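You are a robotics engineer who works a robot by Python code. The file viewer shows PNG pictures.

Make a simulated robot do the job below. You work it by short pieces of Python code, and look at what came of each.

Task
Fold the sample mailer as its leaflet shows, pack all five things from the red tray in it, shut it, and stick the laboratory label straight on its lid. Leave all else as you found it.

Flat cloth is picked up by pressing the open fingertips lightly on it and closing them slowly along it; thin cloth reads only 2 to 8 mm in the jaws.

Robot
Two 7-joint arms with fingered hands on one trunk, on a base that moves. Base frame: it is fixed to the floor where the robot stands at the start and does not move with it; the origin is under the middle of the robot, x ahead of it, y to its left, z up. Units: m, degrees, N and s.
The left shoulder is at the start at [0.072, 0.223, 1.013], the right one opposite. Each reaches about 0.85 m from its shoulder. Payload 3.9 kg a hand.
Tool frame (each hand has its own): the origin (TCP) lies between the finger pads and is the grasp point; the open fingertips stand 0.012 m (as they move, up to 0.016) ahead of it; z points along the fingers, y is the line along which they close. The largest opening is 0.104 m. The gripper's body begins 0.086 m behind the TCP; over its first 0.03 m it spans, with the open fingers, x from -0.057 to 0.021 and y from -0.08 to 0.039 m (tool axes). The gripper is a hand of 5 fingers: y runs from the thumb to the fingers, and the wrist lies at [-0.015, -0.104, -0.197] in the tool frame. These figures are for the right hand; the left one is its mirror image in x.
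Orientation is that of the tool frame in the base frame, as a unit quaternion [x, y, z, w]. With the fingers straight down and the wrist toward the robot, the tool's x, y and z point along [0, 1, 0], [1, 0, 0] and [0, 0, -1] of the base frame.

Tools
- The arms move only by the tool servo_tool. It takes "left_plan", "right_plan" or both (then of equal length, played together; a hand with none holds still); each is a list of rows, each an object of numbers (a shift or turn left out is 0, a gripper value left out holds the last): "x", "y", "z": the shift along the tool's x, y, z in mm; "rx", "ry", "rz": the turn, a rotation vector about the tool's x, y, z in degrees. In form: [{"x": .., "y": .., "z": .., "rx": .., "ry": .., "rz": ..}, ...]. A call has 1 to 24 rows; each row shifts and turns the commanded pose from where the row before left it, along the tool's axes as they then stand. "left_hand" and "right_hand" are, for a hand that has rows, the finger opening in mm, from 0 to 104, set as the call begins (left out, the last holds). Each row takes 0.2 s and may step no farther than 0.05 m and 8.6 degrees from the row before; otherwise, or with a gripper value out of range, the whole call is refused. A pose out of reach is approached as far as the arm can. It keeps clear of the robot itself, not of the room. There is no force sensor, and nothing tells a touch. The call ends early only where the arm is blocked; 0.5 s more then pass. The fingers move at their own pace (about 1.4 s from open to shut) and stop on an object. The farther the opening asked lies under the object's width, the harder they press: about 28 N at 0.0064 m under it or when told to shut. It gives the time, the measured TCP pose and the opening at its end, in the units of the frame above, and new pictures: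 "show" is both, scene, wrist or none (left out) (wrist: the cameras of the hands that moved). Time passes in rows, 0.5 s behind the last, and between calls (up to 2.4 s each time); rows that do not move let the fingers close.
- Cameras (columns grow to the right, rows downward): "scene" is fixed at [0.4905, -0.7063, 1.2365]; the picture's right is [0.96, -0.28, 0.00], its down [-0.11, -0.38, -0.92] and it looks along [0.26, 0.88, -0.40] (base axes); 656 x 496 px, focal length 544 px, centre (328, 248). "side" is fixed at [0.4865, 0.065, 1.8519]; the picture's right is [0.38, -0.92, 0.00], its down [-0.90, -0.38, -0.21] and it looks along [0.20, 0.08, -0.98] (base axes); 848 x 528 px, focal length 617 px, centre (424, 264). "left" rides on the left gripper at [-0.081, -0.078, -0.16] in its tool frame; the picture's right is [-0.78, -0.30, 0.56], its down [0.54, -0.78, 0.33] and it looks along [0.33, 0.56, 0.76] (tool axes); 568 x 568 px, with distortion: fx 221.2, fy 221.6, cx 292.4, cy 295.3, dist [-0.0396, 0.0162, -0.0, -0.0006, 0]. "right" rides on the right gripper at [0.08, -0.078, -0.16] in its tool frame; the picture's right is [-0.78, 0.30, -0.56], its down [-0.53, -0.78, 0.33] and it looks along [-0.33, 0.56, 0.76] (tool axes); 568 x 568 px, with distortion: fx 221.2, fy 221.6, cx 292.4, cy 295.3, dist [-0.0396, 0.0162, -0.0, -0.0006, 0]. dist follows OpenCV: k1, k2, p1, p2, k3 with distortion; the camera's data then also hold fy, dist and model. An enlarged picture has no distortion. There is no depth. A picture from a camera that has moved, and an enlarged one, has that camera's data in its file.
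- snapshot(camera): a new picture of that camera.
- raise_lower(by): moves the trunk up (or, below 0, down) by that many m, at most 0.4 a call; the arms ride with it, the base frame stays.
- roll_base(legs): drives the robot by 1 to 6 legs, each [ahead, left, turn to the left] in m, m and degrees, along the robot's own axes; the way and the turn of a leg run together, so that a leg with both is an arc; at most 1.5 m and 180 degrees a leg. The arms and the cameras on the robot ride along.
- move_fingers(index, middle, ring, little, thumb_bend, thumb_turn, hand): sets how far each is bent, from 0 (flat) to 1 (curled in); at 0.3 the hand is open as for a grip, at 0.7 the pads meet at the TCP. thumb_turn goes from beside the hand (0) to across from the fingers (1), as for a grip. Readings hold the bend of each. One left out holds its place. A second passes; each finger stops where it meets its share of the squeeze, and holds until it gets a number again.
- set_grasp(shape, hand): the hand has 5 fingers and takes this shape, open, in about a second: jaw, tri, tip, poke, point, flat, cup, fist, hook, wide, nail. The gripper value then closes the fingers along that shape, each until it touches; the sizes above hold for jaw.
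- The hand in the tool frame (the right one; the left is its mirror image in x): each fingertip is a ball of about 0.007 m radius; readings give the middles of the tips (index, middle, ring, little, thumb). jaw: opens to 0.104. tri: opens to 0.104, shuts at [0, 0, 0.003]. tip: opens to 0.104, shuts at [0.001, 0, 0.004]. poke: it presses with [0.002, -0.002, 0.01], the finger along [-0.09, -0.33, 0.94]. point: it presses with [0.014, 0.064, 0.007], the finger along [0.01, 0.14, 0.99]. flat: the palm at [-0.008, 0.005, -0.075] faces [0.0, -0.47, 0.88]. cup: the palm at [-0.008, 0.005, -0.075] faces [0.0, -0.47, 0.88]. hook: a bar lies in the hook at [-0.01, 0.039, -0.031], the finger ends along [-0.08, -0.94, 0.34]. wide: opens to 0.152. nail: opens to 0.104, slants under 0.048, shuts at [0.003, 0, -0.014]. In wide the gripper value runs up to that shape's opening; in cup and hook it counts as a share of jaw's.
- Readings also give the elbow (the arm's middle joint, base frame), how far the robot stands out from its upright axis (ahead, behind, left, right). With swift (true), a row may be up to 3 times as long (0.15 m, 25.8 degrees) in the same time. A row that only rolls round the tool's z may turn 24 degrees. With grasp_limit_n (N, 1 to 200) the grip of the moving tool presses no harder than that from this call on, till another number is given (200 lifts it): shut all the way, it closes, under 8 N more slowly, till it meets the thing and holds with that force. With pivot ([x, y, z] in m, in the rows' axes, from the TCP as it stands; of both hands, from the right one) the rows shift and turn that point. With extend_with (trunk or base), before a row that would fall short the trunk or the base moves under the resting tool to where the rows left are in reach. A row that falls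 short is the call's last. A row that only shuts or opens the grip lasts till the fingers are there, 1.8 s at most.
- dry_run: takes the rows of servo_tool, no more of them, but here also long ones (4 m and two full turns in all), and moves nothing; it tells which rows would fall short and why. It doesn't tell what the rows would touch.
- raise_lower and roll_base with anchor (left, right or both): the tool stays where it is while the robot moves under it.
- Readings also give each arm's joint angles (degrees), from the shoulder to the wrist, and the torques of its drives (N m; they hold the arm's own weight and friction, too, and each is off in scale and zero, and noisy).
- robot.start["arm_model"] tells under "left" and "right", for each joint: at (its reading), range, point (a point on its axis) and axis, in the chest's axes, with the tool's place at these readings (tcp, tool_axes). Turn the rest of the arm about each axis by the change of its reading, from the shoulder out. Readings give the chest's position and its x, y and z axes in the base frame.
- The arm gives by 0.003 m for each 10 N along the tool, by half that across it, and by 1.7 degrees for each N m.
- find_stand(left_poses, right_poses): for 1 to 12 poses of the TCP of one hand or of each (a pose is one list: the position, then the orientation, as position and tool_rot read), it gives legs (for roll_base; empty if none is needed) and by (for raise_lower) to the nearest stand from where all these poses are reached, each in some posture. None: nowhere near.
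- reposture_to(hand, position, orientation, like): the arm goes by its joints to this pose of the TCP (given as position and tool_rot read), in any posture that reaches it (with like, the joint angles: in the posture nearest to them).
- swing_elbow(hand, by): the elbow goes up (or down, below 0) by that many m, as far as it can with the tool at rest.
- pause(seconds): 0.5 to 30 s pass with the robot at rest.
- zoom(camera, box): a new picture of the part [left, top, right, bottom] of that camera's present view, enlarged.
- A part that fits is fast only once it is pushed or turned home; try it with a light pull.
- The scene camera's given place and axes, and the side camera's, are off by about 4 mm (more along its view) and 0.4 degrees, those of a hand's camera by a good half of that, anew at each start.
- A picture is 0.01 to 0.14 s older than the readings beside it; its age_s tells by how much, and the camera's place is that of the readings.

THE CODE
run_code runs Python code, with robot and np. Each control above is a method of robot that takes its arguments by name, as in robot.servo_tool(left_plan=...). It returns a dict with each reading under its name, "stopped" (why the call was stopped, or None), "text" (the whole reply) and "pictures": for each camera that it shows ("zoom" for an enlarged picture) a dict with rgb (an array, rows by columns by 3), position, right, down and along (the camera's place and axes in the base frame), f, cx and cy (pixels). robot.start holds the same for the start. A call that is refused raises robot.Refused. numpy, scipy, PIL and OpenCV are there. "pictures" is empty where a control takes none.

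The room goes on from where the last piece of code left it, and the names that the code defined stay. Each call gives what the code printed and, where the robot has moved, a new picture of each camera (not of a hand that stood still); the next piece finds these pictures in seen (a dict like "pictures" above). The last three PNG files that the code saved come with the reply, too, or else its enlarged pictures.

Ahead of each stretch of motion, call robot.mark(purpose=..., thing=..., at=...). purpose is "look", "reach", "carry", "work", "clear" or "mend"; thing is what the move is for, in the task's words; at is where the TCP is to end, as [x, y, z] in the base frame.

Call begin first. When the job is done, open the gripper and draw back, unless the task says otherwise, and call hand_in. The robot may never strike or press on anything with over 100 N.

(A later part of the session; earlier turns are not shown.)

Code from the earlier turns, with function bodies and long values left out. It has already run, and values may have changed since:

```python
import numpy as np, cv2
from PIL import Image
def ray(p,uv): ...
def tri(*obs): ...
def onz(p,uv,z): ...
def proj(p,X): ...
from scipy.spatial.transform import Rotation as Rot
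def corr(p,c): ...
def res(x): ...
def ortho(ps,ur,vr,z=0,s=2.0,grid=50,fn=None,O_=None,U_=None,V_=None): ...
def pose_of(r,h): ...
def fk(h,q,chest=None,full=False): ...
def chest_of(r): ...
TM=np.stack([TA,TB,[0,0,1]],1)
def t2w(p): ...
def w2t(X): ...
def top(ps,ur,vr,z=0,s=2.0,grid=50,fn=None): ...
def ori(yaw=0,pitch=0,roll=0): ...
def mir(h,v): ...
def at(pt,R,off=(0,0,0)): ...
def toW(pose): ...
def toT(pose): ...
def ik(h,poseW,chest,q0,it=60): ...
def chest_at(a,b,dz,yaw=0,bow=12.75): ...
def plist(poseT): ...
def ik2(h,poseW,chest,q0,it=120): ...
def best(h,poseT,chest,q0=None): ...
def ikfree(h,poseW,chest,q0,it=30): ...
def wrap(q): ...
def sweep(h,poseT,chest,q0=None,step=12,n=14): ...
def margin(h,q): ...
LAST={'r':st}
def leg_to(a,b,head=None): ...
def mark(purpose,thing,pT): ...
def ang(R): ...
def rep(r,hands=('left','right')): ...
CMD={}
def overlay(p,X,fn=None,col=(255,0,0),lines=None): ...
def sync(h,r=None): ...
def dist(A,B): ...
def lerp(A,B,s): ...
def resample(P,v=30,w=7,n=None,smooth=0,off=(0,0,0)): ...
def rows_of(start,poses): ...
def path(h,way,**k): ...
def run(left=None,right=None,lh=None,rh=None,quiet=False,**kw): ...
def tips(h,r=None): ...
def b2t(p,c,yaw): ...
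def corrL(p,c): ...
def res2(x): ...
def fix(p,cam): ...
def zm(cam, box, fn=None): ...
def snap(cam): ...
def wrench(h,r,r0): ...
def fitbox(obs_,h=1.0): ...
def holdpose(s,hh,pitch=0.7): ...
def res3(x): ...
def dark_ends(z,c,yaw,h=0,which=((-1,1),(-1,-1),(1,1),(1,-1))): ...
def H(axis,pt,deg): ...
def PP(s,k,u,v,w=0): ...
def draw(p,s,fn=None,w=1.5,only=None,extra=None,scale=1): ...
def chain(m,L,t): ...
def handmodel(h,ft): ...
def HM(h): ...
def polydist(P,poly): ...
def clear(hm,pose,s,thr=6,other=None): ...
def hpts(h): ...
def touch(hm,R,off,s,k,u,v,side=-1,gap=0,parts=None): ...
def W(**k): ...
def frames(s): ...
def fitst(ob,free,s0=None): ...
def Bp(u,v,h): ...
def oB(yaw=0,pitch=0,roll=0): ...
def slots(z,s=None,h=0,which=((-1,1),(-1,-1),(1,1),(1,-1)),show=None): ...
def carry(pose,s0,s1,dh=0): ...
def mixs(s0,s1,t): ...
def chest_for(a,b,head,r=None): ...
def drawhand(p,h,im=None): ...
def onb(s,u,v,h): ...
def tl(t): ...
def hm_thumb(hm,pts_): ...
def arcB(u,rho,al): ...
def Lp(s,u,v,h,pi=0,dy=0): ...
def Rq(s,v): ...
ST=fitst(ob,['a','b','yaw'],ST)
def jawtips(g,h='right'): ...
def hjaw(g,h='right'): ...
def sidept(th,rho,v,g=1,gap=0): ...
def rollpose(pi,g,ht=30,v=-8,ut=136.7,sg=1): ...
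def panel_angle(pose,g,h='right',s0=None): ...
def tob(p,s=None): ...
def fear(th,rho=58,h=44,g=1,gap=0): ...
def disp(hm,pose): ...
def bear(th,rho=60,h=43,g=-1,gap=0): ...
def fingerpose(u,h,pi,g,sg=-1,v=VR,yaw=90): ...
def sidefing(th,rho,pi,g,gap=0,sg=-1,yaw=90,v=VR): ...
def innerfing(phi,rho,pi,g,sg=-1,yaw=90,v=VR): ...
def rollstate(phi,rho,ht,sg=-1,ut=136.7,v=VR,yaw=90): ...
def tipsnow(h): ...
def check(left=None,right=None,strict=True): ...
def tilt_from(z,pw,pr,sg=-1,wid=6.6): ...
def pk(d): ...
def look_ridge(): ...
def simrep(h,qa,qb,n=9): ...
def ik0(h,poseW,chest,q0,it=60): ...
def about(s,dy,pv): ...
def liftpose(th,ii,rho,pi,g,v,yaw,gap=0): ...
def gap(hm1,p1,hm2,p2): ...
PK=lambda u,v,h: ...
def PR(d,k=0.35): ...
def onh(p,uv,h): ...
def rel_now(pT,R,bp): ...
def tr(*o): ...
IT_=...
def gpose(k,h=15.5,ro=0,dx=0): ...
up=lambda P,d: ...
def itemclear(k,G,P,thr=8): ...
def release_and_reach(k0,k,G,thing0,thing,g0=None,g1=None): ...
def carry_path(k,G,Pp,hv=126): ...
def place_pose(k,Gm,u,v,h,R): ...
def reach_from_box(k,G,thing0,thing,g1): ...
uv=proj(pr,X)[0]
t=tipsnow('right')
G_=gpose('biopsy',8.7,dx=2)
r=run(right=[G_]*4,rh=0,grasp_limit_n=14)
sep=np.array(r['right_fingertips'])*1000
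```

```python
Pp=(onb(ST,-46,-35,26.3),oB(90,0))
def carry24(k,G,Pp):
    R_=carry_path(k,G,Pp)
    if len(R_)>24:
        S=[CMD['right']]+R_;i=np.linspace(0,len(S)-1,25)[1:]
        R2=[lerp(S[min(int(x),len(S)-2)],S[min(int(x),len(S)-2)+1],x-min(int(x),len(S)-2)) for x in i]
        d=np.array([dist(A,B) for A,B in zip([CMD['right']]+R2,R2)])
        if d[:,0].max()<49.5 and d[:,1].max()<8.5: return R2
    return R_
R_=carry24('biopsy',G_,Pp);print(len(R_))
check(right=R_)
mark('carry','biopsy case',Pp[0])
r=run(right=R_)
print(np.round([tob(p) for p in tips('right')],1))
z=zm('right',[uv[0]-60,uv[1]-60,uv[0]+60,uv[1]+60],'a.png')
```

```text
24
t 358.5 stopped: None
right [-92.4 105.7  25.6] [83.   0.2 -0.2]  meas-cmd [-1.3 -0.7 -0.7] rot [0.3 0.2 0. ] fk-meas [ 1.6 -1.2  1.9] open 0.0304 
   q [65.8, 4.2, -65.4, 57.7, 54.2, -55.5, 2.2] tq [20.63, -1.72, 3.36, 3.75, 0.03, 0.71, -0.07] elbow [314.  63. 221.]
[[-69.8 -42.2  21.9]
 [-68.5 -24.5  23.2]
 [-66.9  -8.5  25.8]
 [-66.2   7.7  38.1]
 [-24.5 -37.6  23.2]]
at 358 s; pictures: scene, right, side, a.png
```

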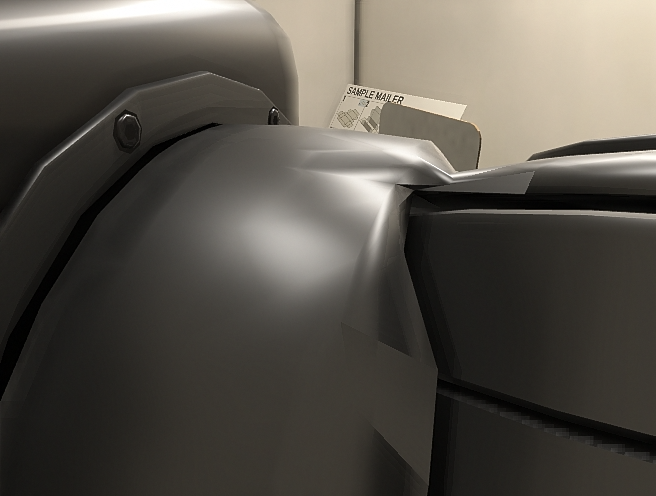

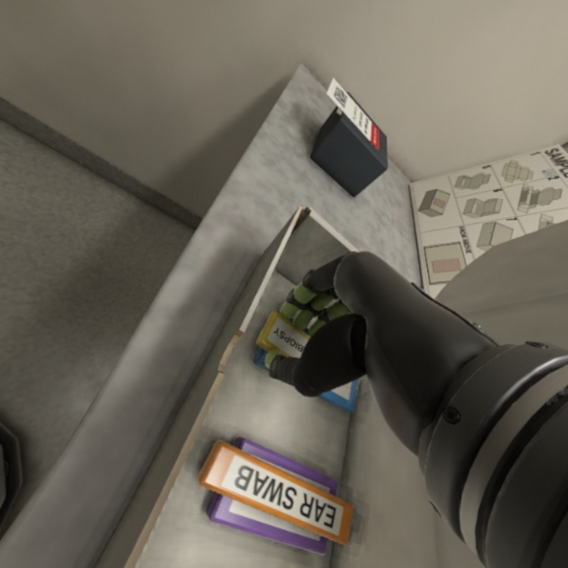

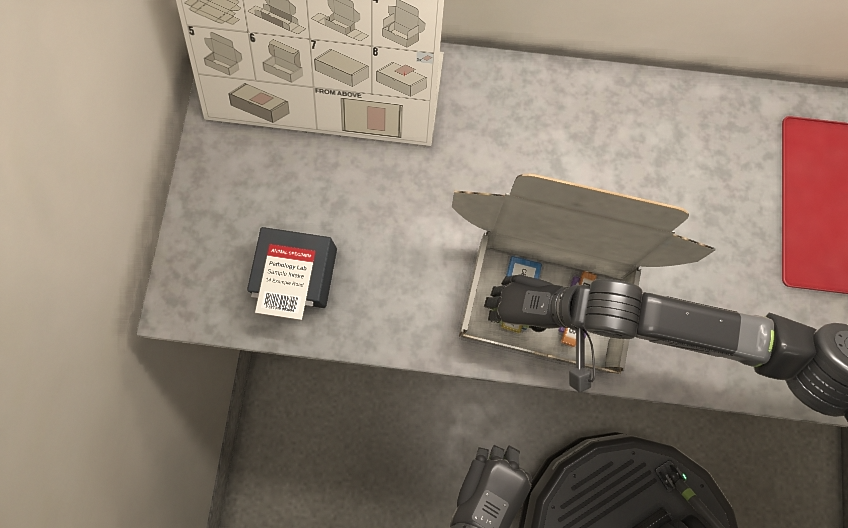

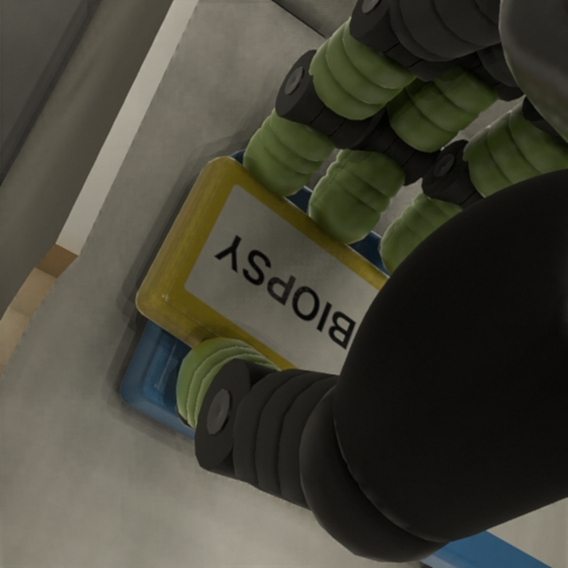

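```python
I=IT_['smears'];Rg=ori(I['yaw']-3,0,-18);ax=ori(I['yaw'])[:,0]
G_=at(np.array([*I['p'],8.0])+ax*4,Rg,(0,0,3.5));print(G_[0])
r=release_and_reach('biopsy','smears',G_,'biopsy case','smears case',g0=43,g1=46)
pr=snap('right');X=t2w(G_[0]);uv=proj(pr,X)[0]
z=zm('right',[uv[0]-70,uv[1]-70,uv[0]+70,uv[1]+70],'a.png')
zs=zm('side',[460,220,660,390]);top([zs],(-190,110),(20,250),z=24,s=3,fn='c.png');
```

```text
[597.14311391 481.27111399  11.32869781]
t 366.1 stopped: None
right [598.5 480.8  14.1] [ 65.8   0.7 -18.1]  meas-cmd [ 1.4 -0.5  2.8] rot [ 0.3  0.6 -0.2] fk-meas [ 1.3 -0.9  1.9] open 0.0463 
   q [49.6, 65.8, -44.9, 32.4, 112.8, -52.7, -88.2] tq [9.96, 9.95, 1.16, 0.19, 0.29, 0.06, -0.16] elbow [654. 101. 269.]
4 24 [[570.4 489.1   8.9]
 [576.3 503.4  14.6]
 [581.2 516.1  23.4]
 [583.2 527.7  39.2]
 [627.3 469.   10.2]]
at 366 s; pictures: scene, right, side, a.png, c.png
```

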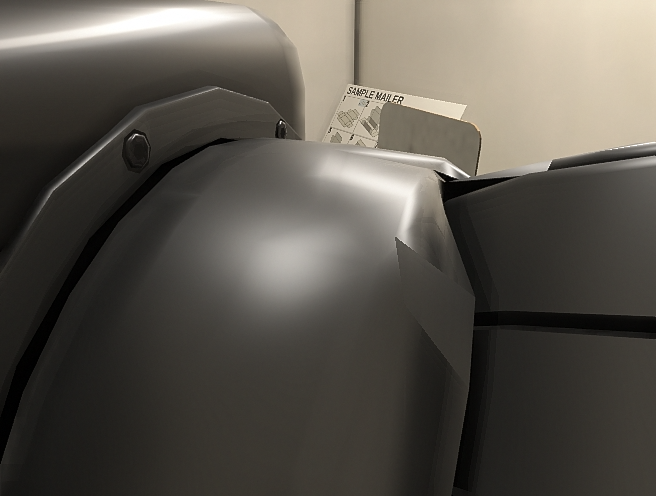

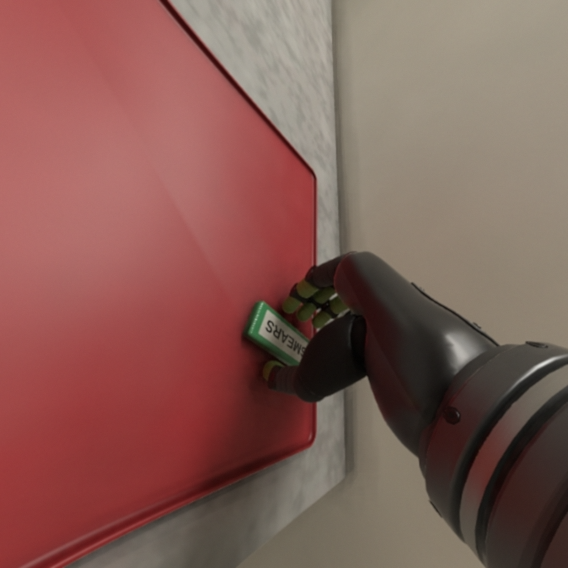

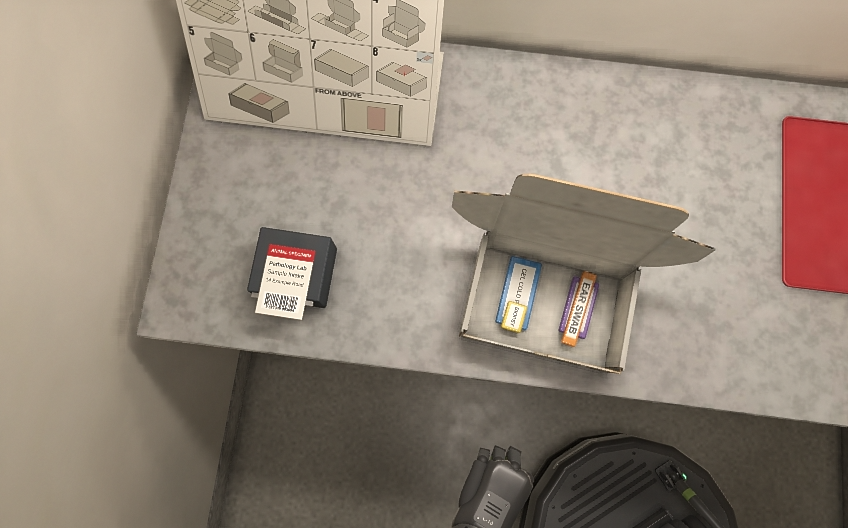

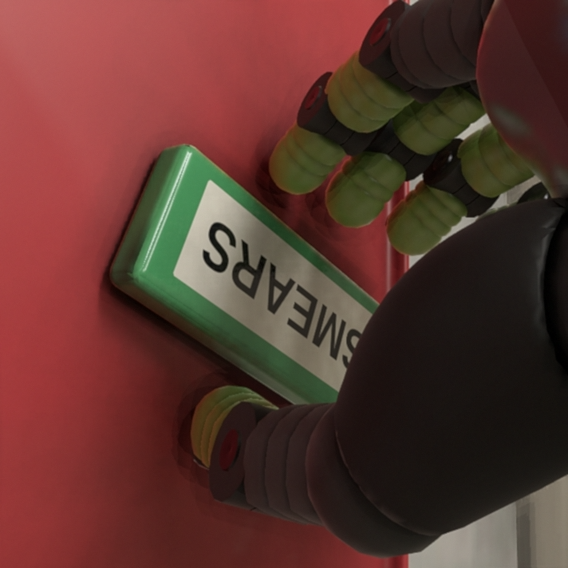

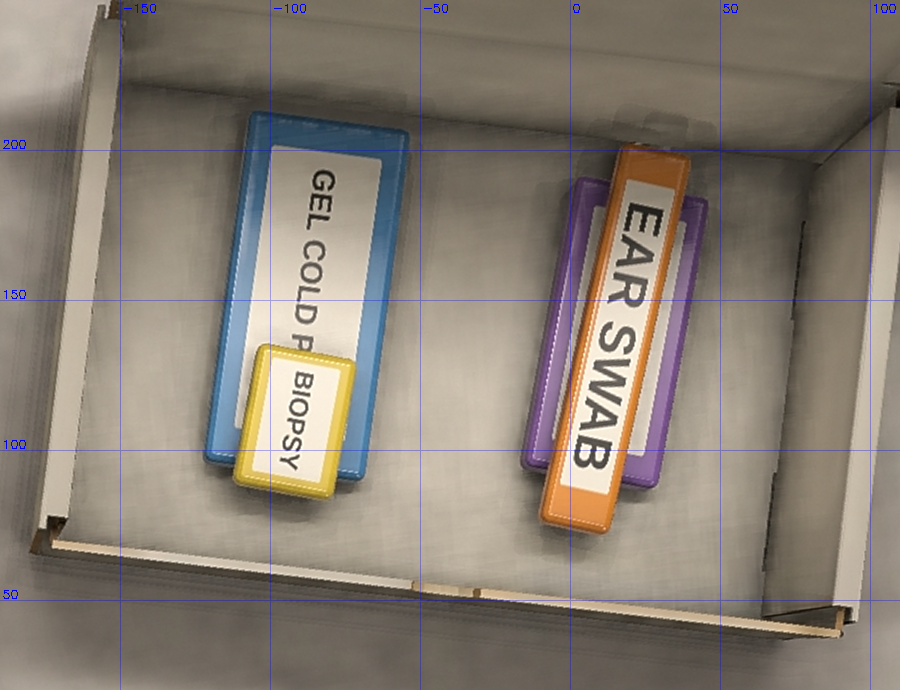

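```python
r=run(right=[G_]*5,rh=0,grasp_limit_n=12)
sep=np.array(r['right_fingertips'])*1000;print(sep[0,1]-sep[4,1]-14,sep[1,1]-sep[4,1]-14,np.round(tips('right'),1))
z=zm('right',[uv[0]-70,uv[1]-70,uv[0]+70,uv[1]+70],'a.png')
top([z],(550,650),(420,540),z=13,s=6,grid=10,fn='b.png');
```

```text
t 368.3 stopped: None
right [596.7 481.1  14.9] [ 65.7   0.8 -18.1]  meas-cmd [-0.4 -0.2  3.6] rot [ 0.4  0.7 -0.3] fk-meas [ 1.7 -0.7  1.8] open 0.0242 
   q [49.7, 65.8, -44.9, 32.5, 112.8, -52.7, -88.1] tq [8.65, 11.35, 0.26, 0.46, -0.15, -0.02, -0.14] elbow [654. 101. 269.]
28.5 30.700000000000003 [[577.6 484.7   8.2]
 [582.2 500.2  14.4]
 [598.2 508.5  23.2]
 [601.6 519.7  40.1]
 [618.7 472.6  11.2]]
at 368 s; pictures: scene, right, side, a.png, b.png
```

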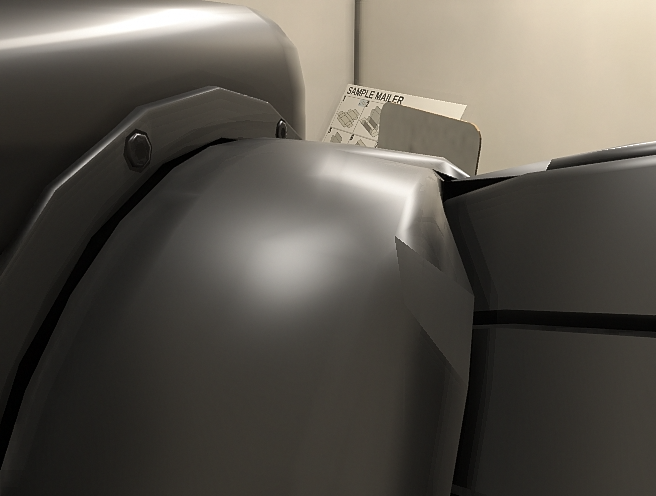

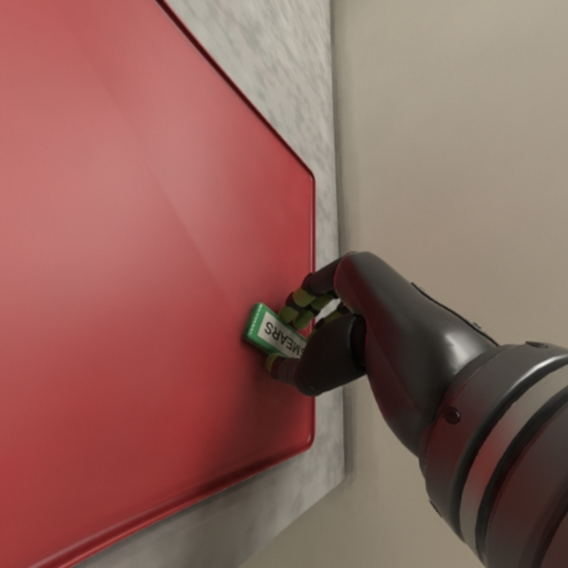

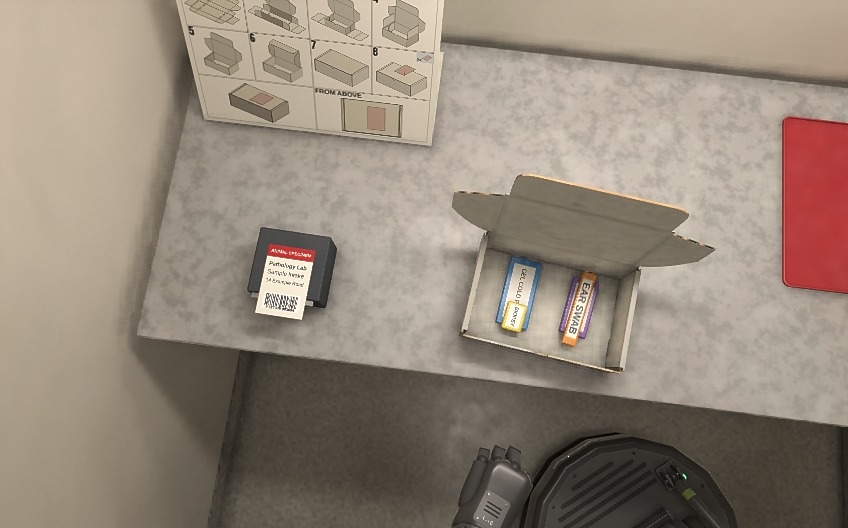

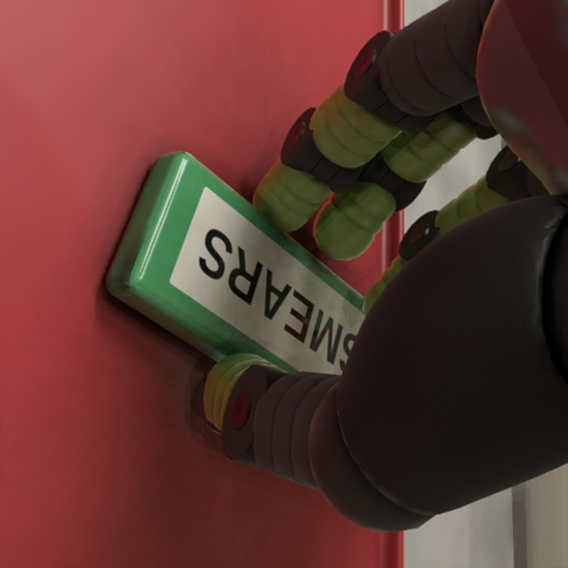

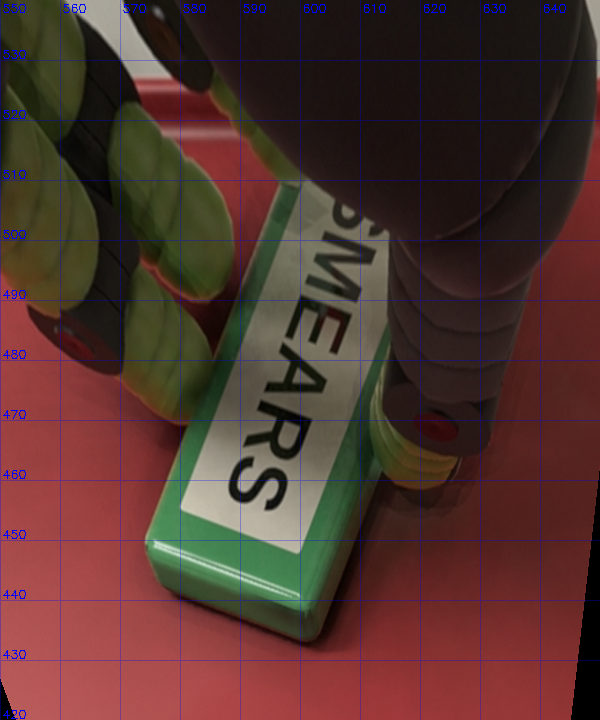

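```python
IT_['smears'].update(p=(600.3,482.5),yaw=69,L=83)
Gm=toT(pose_of(r,'right'));Gm=(Gm[0]-[0,0,1.2],Gm[1])
Rp=Rot.from_euler('z',(90+ST['yaw'])-69,degrees=True).as_matrix()@Gm[1]
Pp=place_pose('smears',Gm,-46,34.5,15.3,Rp);print(np.round(tob(Pp[0]),1))
def carry_path(k,G,Pp,hv=126):
    ro=lambda t:lerp(G,Pp,t)[1]
    b=tob(Pp[0]);ent=onb(ST,215,-12,hv+4);ov=onb(ST,b[0]+8,b[1]-12,hv-8)
    mid=(G[0]+ent)/2;mid[2]=hv-10
    way=[up(G,13),(G[0]*0.9+ent*0.1*np.array([1,1,0])+[0,0,52],ro(0.08)),(mid,ro(0.55)),(ent,ro(0.97)),(ov,Pp[1]),(Pp[0]+onb(ST,0,-4,45)-onb(ST,0,0,0),Pp[1]),up(Pp,9),Pp]
    return path('right',way,v=[10,30,46,46,44,28,22,6],w=7.6,smooth=0.55)
R_=carry_path('smears',G_,Pp);hm=HM('right');print(len(R_))
for P in R_[-13:]: print(np.round(tob(P[0])),clear(hm,P,ST,10),itemclear('smears',Gm,P))
check(right=R_)
```

```text
[-48.8  31.9  29. ]
26
[250.  29. 127.] [] []
[220.  -2. 129.] [] []
[181.  -8. 128.] [] []
[138.  -2. 126.] [] []
[ 95.   3. 124.] [] []
[ 52.   8. 122.] [] []
[  9.  14. 120.] [] []
[-30.  19. 116.] [] []
[-45.  24.  95.] [] []
[-48.  28.  70.] [] []
[-49.  31.  49.] ['B:litT 7', 'L:litT 9'] ['B:item 6']
[-49.  32.  35.] ['B:litT 6', 'L:litM 10'] ['B:item 5']
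[-49.  32.  29.] ['B:litT 5'] ['B:item 4']
at 368 s; pictures: scene, side
```

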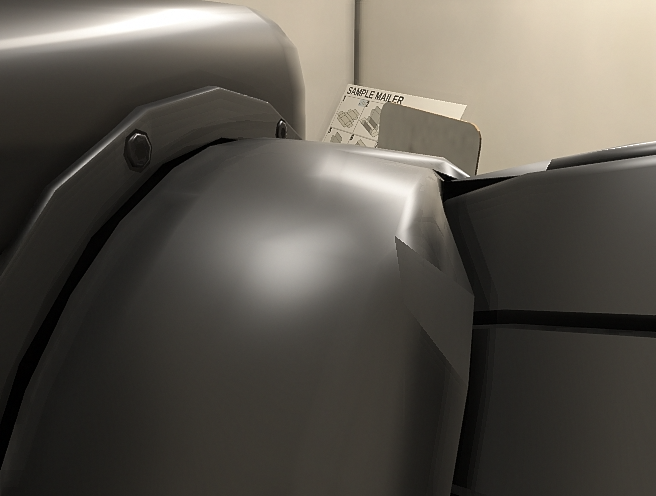

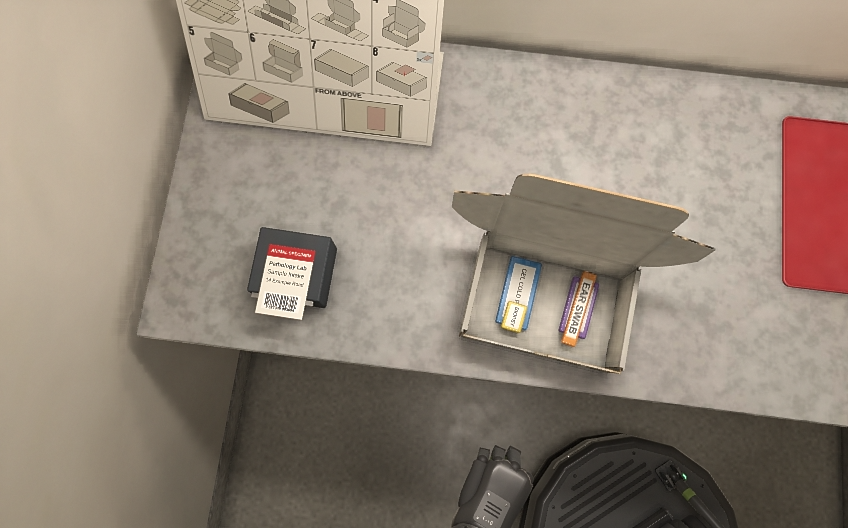

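```python
mark('carry','smears case',Pp[0])
r=run(right=R_[:24])
pr=snap('right');z=zm('right',[200,240,370,410],'a.png')
Gn=toT(pose_of(r,'right'))
im=ortho([z],(-110,10),(-70,90),z=26,s=5,grid=10,O_=t2w(onb(ST,0,0,0)),U_=TM@frames(ST)['base'][:3,0],V_=TM@frames(ST)['base'][:3,1]);Image.fromarray(im).save('b.png')
print(np.round(tob(Gn[0]),1))
```

```text
t 373.5 stopped: None
right [-87.6 171.   49.3] [ 79.4   1.  -18.5]  meas-cmd [-1.8 -0.9  0.8] rot [ 0.4  0.  -0.3] fk-meas [ 2.1 -1.5  0.6] open 0.0172 
   q [67.1, 3.9, -65.0, 58.6, 34.9, -58.4, 5.2] tq [20.31, -1.75, 3.54, 3.79, -0.35, 0.83, -0.03] elbow [311.  65. 226.]
[-50.5  29.5  49.3]
at 374 s; pictures: scene, right, side, a.png, b.png
```

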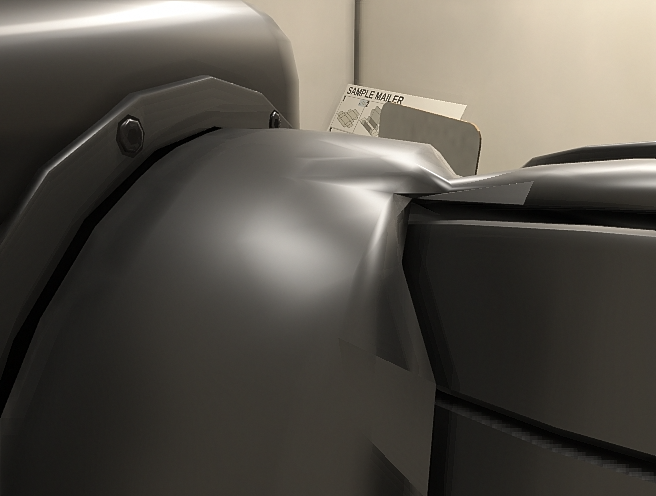

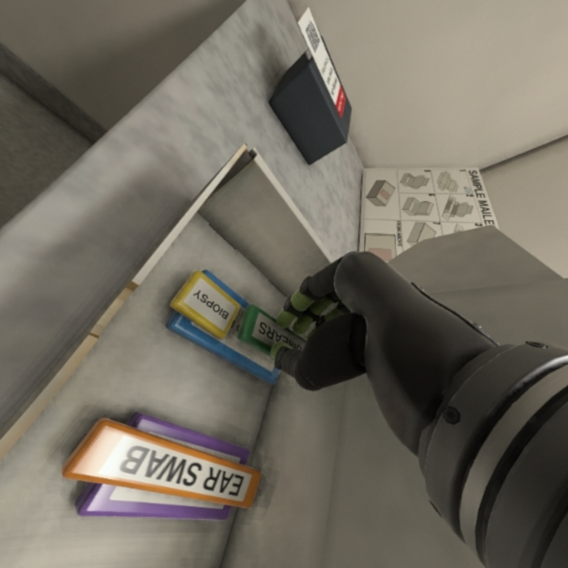

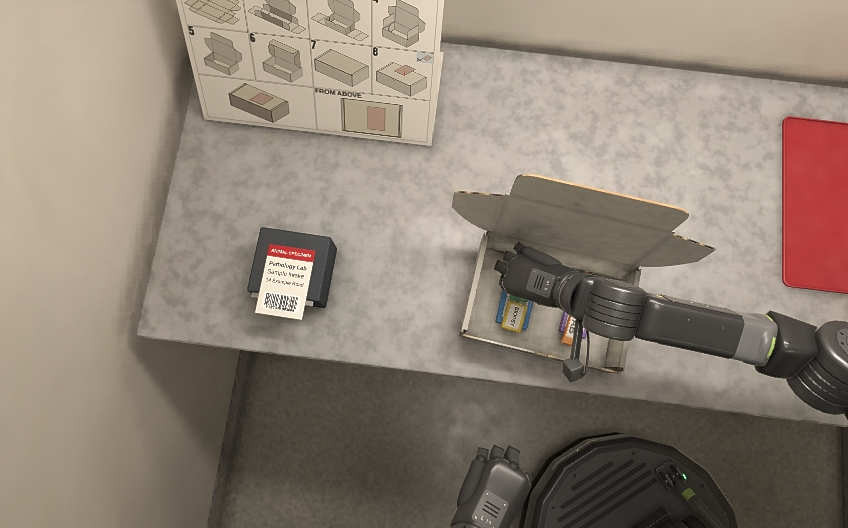

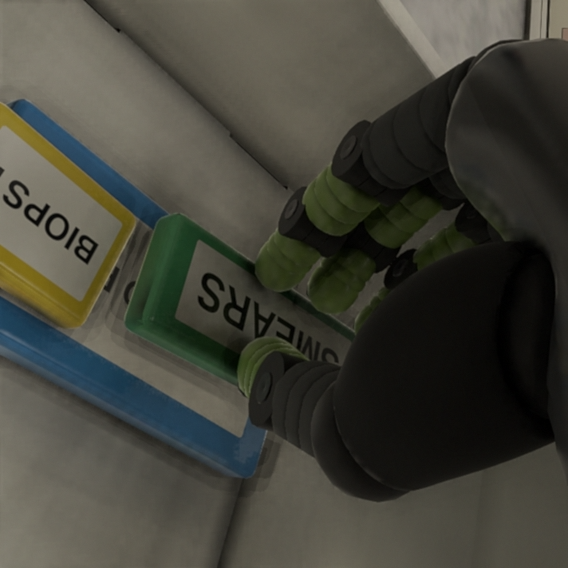

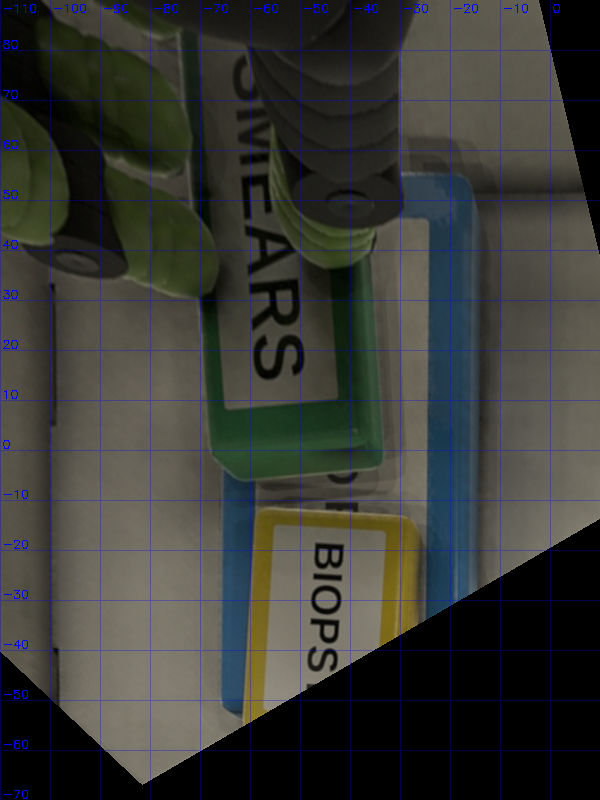

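```python
Pp2=(Pp[0]+onb(ST,2.5,1.5,2)-onb(ST,0,0,0),Pp[1])
r=run(right=path('right',[up(Pp2,6),Pp2],v=[12,6]))
print(np.round([tob(p) for p in tips('right')],1))
z=zm('right',[200,240,370,410],'a.png')
```

```text
t 374.6 stopped: None
right [-84.  173.3  34.1] [ 79.4   1.2 -18.4]  meas-cmd [-1.  -1.   3.1] rot [ 0.4  0.3 -0.1] fk-meas [ 1.4 -1.3  1.1] open 0.0188 
   q [65.8, 4.0, -65.1, 57.4, 34.1, -56.2, 4.9] tq [17.83, -1.69, 2.19, 2.2, -0.13, 0.38, -0.14] elbow [313.  66. 219.]
[[-61.   28.4  29.2]
 [-62.9  45.4  35.8]
 [-57.1  58.5  42.8]
 [-57.9  70.1  59.8]
 [-30.9  32.2  32.4]]
at 375 s; pictures: scene, right, side, a.png
```

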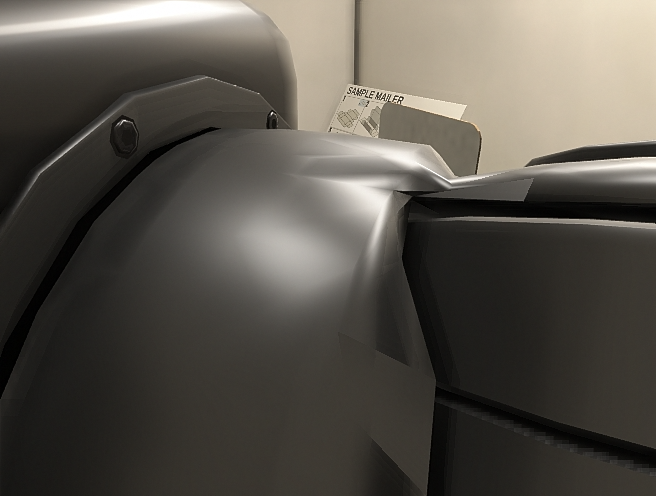

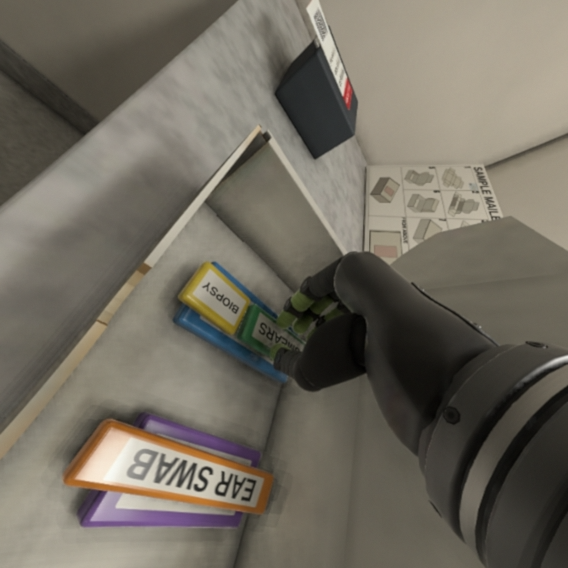

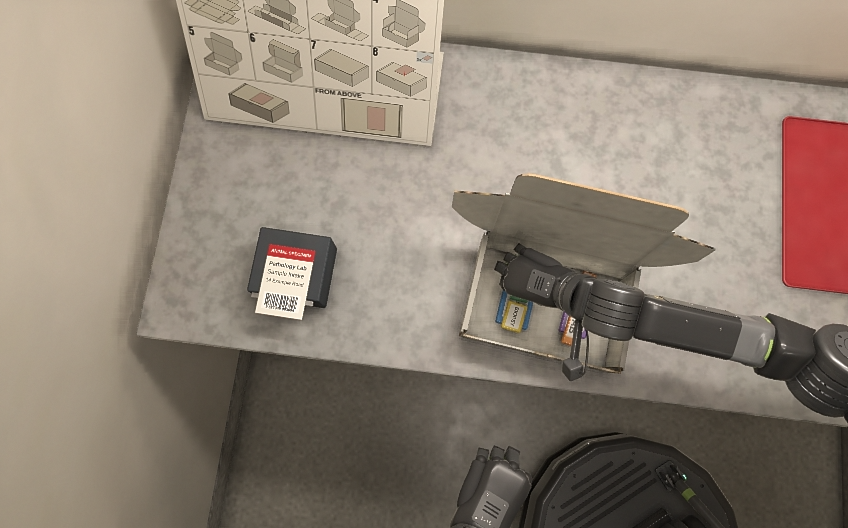

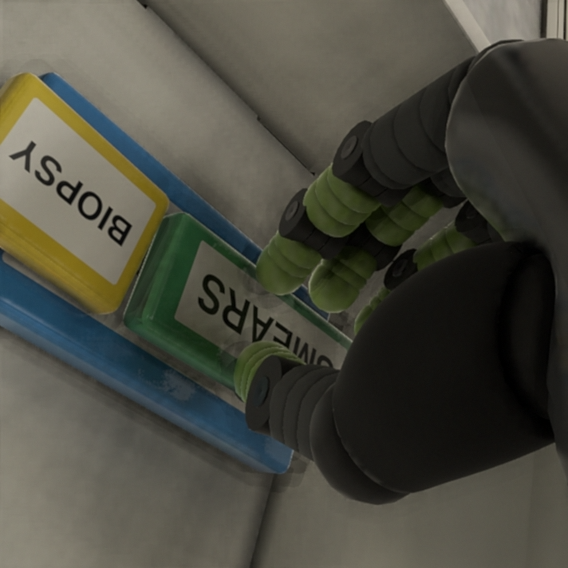

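```python
def RB(s=None): return Rot.from_euler('z',(s or ST)['yaw'],degrees=True).as_matrix()
def oS(h,psi,dip=0,yw=0,s=None):
    "hand from its own side, pointing inward; psi: y from up toward the front; dip: fingers downward; yw: fingers toward the back"
    g=1 if h=='right' else -1
    z=np.array([-g,0,0.]);y=np.array([0,-np.sin(np.radians(psi)),np.cos(np.radians(psi))]);R=np.c_[np.cross(y,z),y,z]
    return RB(s)@Rot.from_euler('z',-g*yw,degrees=True).as_matrix()@Rot.from_euler('y',-g*dip,degrees=True).as_matrix()@R
print(np.round(RB().T@oS('right',-90,15,10),2),np.round(RB().T@oS('left',-90,15,10),2))
KEY={'right':[(onb(ST,92,104,262),oS('right',-28)),(onb(ST,92,80,245),oS('right',40)),(onb(ST,92,60,205),oS('right',35)),(onb(ST,172,72,170),oS('right',-90,12)),(onb(ST,90,15,170),oS('right',-90,12)),(onb(ST,8,-35,5),oB(90,0)),(onb(ST,25,5,135),oB(80,20)),(onb(ST,25,-10,85),oB(80,20))],
 'left':[(onb(ST,8,-35,5),oB(-90,0)),(onb(ST,-172,72,175),oS('left',-90,18)),(onb(ST,-90,15,175),oS('left',-90,18)),(onb(ST,-10,55,275),oB(-25,30)),(onb(ST,-10,-85,105),oB(-25,45)),(np.array([-470,68,75.]),ori(0,75)),(onb(ST,18,-45,125),oB(0,40))]}
def evalbase(a,b,hd,dz=0):
    c=chest_for(a,b,hd);c=(c[0]+[0,0,dz/1000],c[1])
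    return {h:[best(h,P,c)[0] for P in KEY[h]] for h in KEY}
for bp in[(60,-360,10),(0,-360,10),(0,-360,0),(-40,-350,0),(-40,-380,5),(-20,-340,-5),(-60,-360,10)]: print(bp,evalbase(*bp))
```

```text
[[-0.25  0.17 -0.95]
 [ 0.04  0.98  0.17]
 [ 0.97  0.   -0.26]] [[-0.25 -0.17  0.95]
 [-0.04  0.98  0.17]
 [-0.97  0.   -0.26]]
(60, -360, 10) {'right': [31, 17, 19, 35, 25, 46, 43, 43], 'left': [43, 42, 54, 40, 18, 63, 17]}
(0, -360, 10) {'right': [34, 12, 14, 38, 25, 50, 40, 39], 'left': [36, 46, 52, 41, 18, 54, 22]}
(0, -360, 0) {'right': [29, 1, 7, 46, 33, 42, 49, 49], 'left': [48, 53, 49, 32, 12, 48, 16]}
(-40, -350, 0) {'right': [31, 2, 5, 46, 31, 49, 46, 45], 'left': [45, 57, 45, 32, 12, 42, 19]}
(-40, -380, 5) {'right': [33, -99, 1, 49, 34, 52, 48, 47], 'left': [35, 48, 53, 43, 20, 46, 27]}
(-20, -340, -5) {'right': [27, -99, 5, 47, 33, 41, 48, 48], 'left': [50, 58, 39, 24, 6, 40, 12]}
(-60, -360, 10) {'right': [37, 6, 8, 42, 27, 46, 38, 38], 'left': [28, 44, 49, 40, 21, 45, 29]}
at 375 s; pictures: none, as the robot has not moved
```

```python
BP2=(20,-365,10)
Rso=(onb(ST,262,40,240),oS('right',-10,35,10))
Rnow=rel_now(*Rso,BP2);print(np.round(Rnow[0]),np.round(tob(Rnow[0])))
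P=CMD['right'];b=tob(P[0])
Rn2=(Rnow[0],Rnow[1])
way=[up(P,14),(onb(ST,b[0]+4,b[1]-18,95),P[1]),(onb(ST,70,-10,135),lerp(P,Rn2,0.25)[1]),(onb(ST,200,10,195),lerp(P,Rn2,0.7)[1]),Rn2]
R_=path('right',way,v=[10,28,42,42,42],w=7.6,smooth=0.5);hm2=hjaw(60,'right')
for X in R_: print(np.round(tob(X[0])),clear(hm2 if X[0][2]>90 else hjaw(40,'right'),X,ST,12))
check(right=R_)
print(best('right',Rn2,chest_of(LAST['r']),np.array(LAST['r']['right_joint angles'])))
```

```text
[270. 217. 240.] [299. 119. 240.]
[-46.  33.  41.] ['B:litT 4', 'L:litM 7']
[-45.  28.  59.] ['B:litT 10', 'L:litT 10']
[-42.  19.  84.] []
[-20.  10. 103.] []
[ 17.   2. 116.] []
[ 55.  -6. 130.] []
[ 90.  -7. 144.] []
[125.  -2. 160.] []
[159.   4. 176.] []
[192.  11. 191.] []
[221.  33. 204.] []
[247.  61. 216.] []
[273.  90. 228.] []
[299. 119. 240.] []
(43, array([ 16.,  44.,  13.,  98., 120., -64., -51.]), array([630.,  22., 137.]))
at 375 s; pictures: scene, side
```

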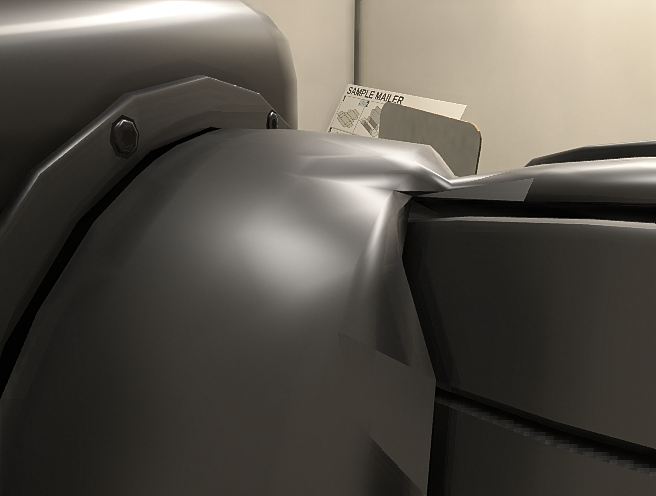

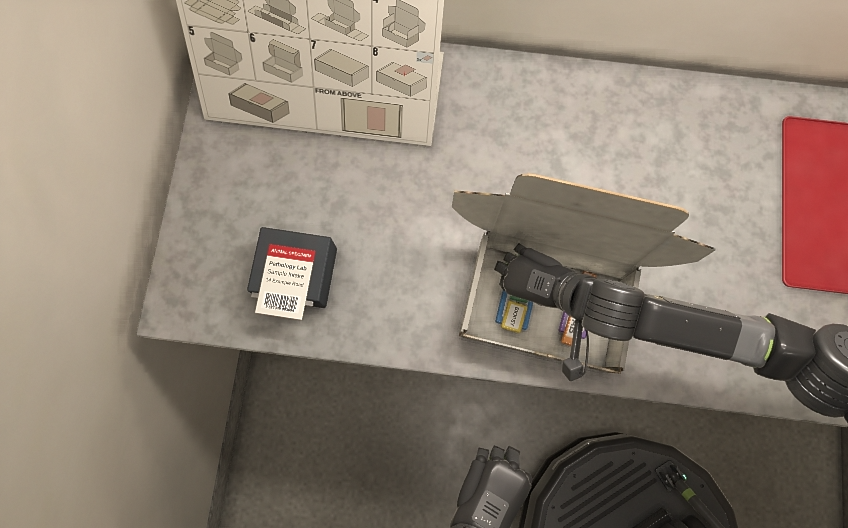

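```python
mark('clear','smears case',Rn2[0])
run(right=[up(P,2)]*2,rh=40,quiet=True)
r=run(right=R_,grasp_limit_n=200)
zs=zm('side',[460,220,660,390]);top([zs],(-190,110),(20,250),z=24,s=3,fn='c.png');
Lend=(np.array([-185,35,175.]),ori(-70,15));Lnow=rel_now(*Lend,BP2);print(np.round(Lnow[0]))
print(best('left',Lnow,chest_of(LAST['r'])))
```

```text
t 379.7 stopped: None
right [269.7 215.5 240.2] [94.9 54.6  8. ]  meas-cmd [-0.7 -1.6  0.2] rot [ 0.1  0.  -0.5] fk-meas [ 2.2 -0.5  0.7] open 0.0402 
   q [11.6, 59.0, 1.8, 99.7, 139.9, -50.4, -63.3] tq [10.67, 11.32, 4.66, 3.03, 0.98, 0.41, -0.01] elbow [688.  38. 194.]
[-39. -71. 175.]
(36, array([ 55.,  52., -44., 108., 102., -67., -37.]), array([-161., -461.,  240.]))
at 380 s; pictures: scene, right, side, c.png
```

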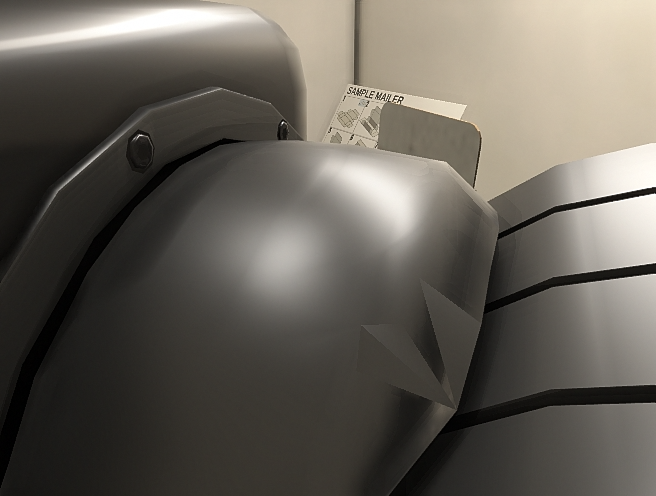

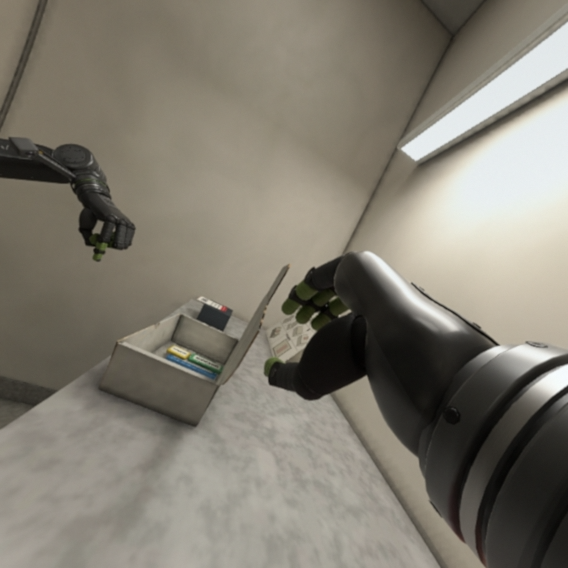

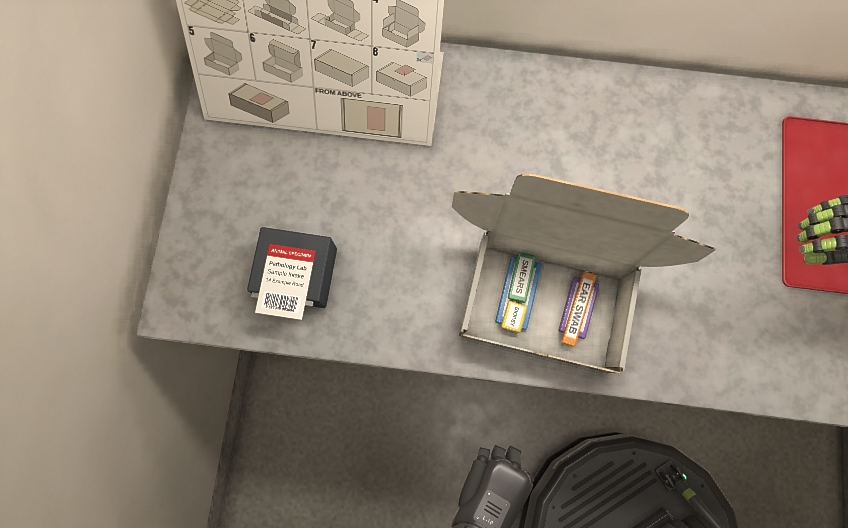

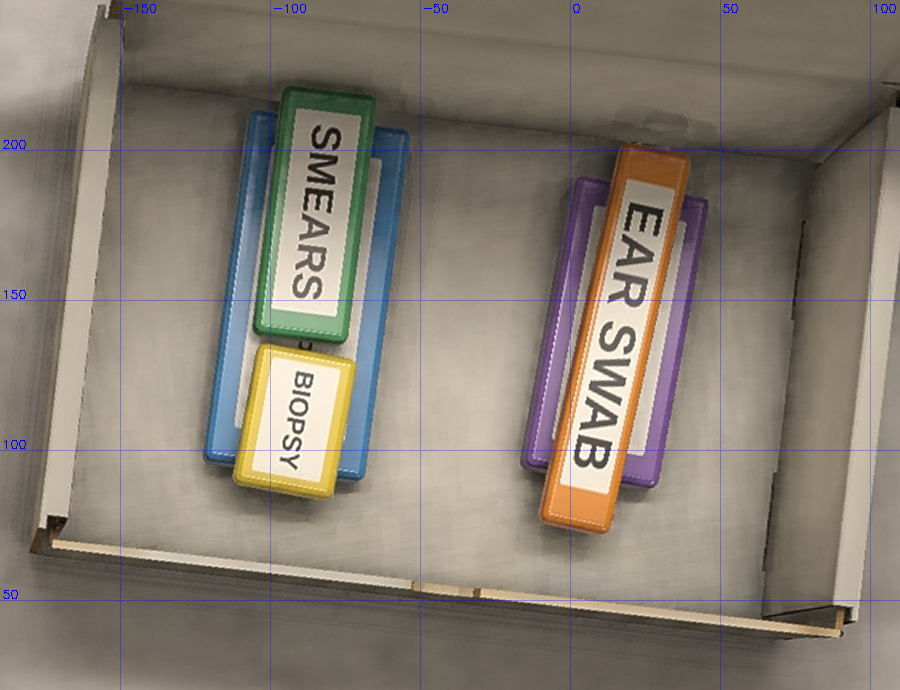

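```python
pr=snap('right');zR=zm('right',[190,250,320,400],'a.png')
zs=zm('side',[440,160,740,390],'b.png')
m,q,e=best('left',Lnow,chest_of(LAST['r']));pl_=plist(Lnow)
mark('reach','floor of the mailer, to hold it',Lnow[0])
try:
    r=robot.reposture_to(hand='left',position=pl_[:3],orientation=pl_[3:],like=[float(x) for x in q]);LAST['r']=r;CMD['left']=Lnow;rep(r,['left'])
except robot.Refused as e: print('refused',e)
```

```text
t 384.6 stopped: None
left [-37.7 -71.6 174.7] [-42.1  15.   -0.2]  meas-cmd [ 1.4 -0.6 -0.3] rot [-0.1 -0.2 -0.2] fk-meas [-0.5  0.2  1. ] open 0.0001 
   q [53.3, 50.5, -41.5, 108.3, 101.1, -68.6, -36.2] tq [13.67, 3.38, 6.75, 1.95, 0.49, 0.66, 0.11] elbow [-161. -458.  234.]
at 385 s; pictures: scene, left, side, a.png, b.png
```

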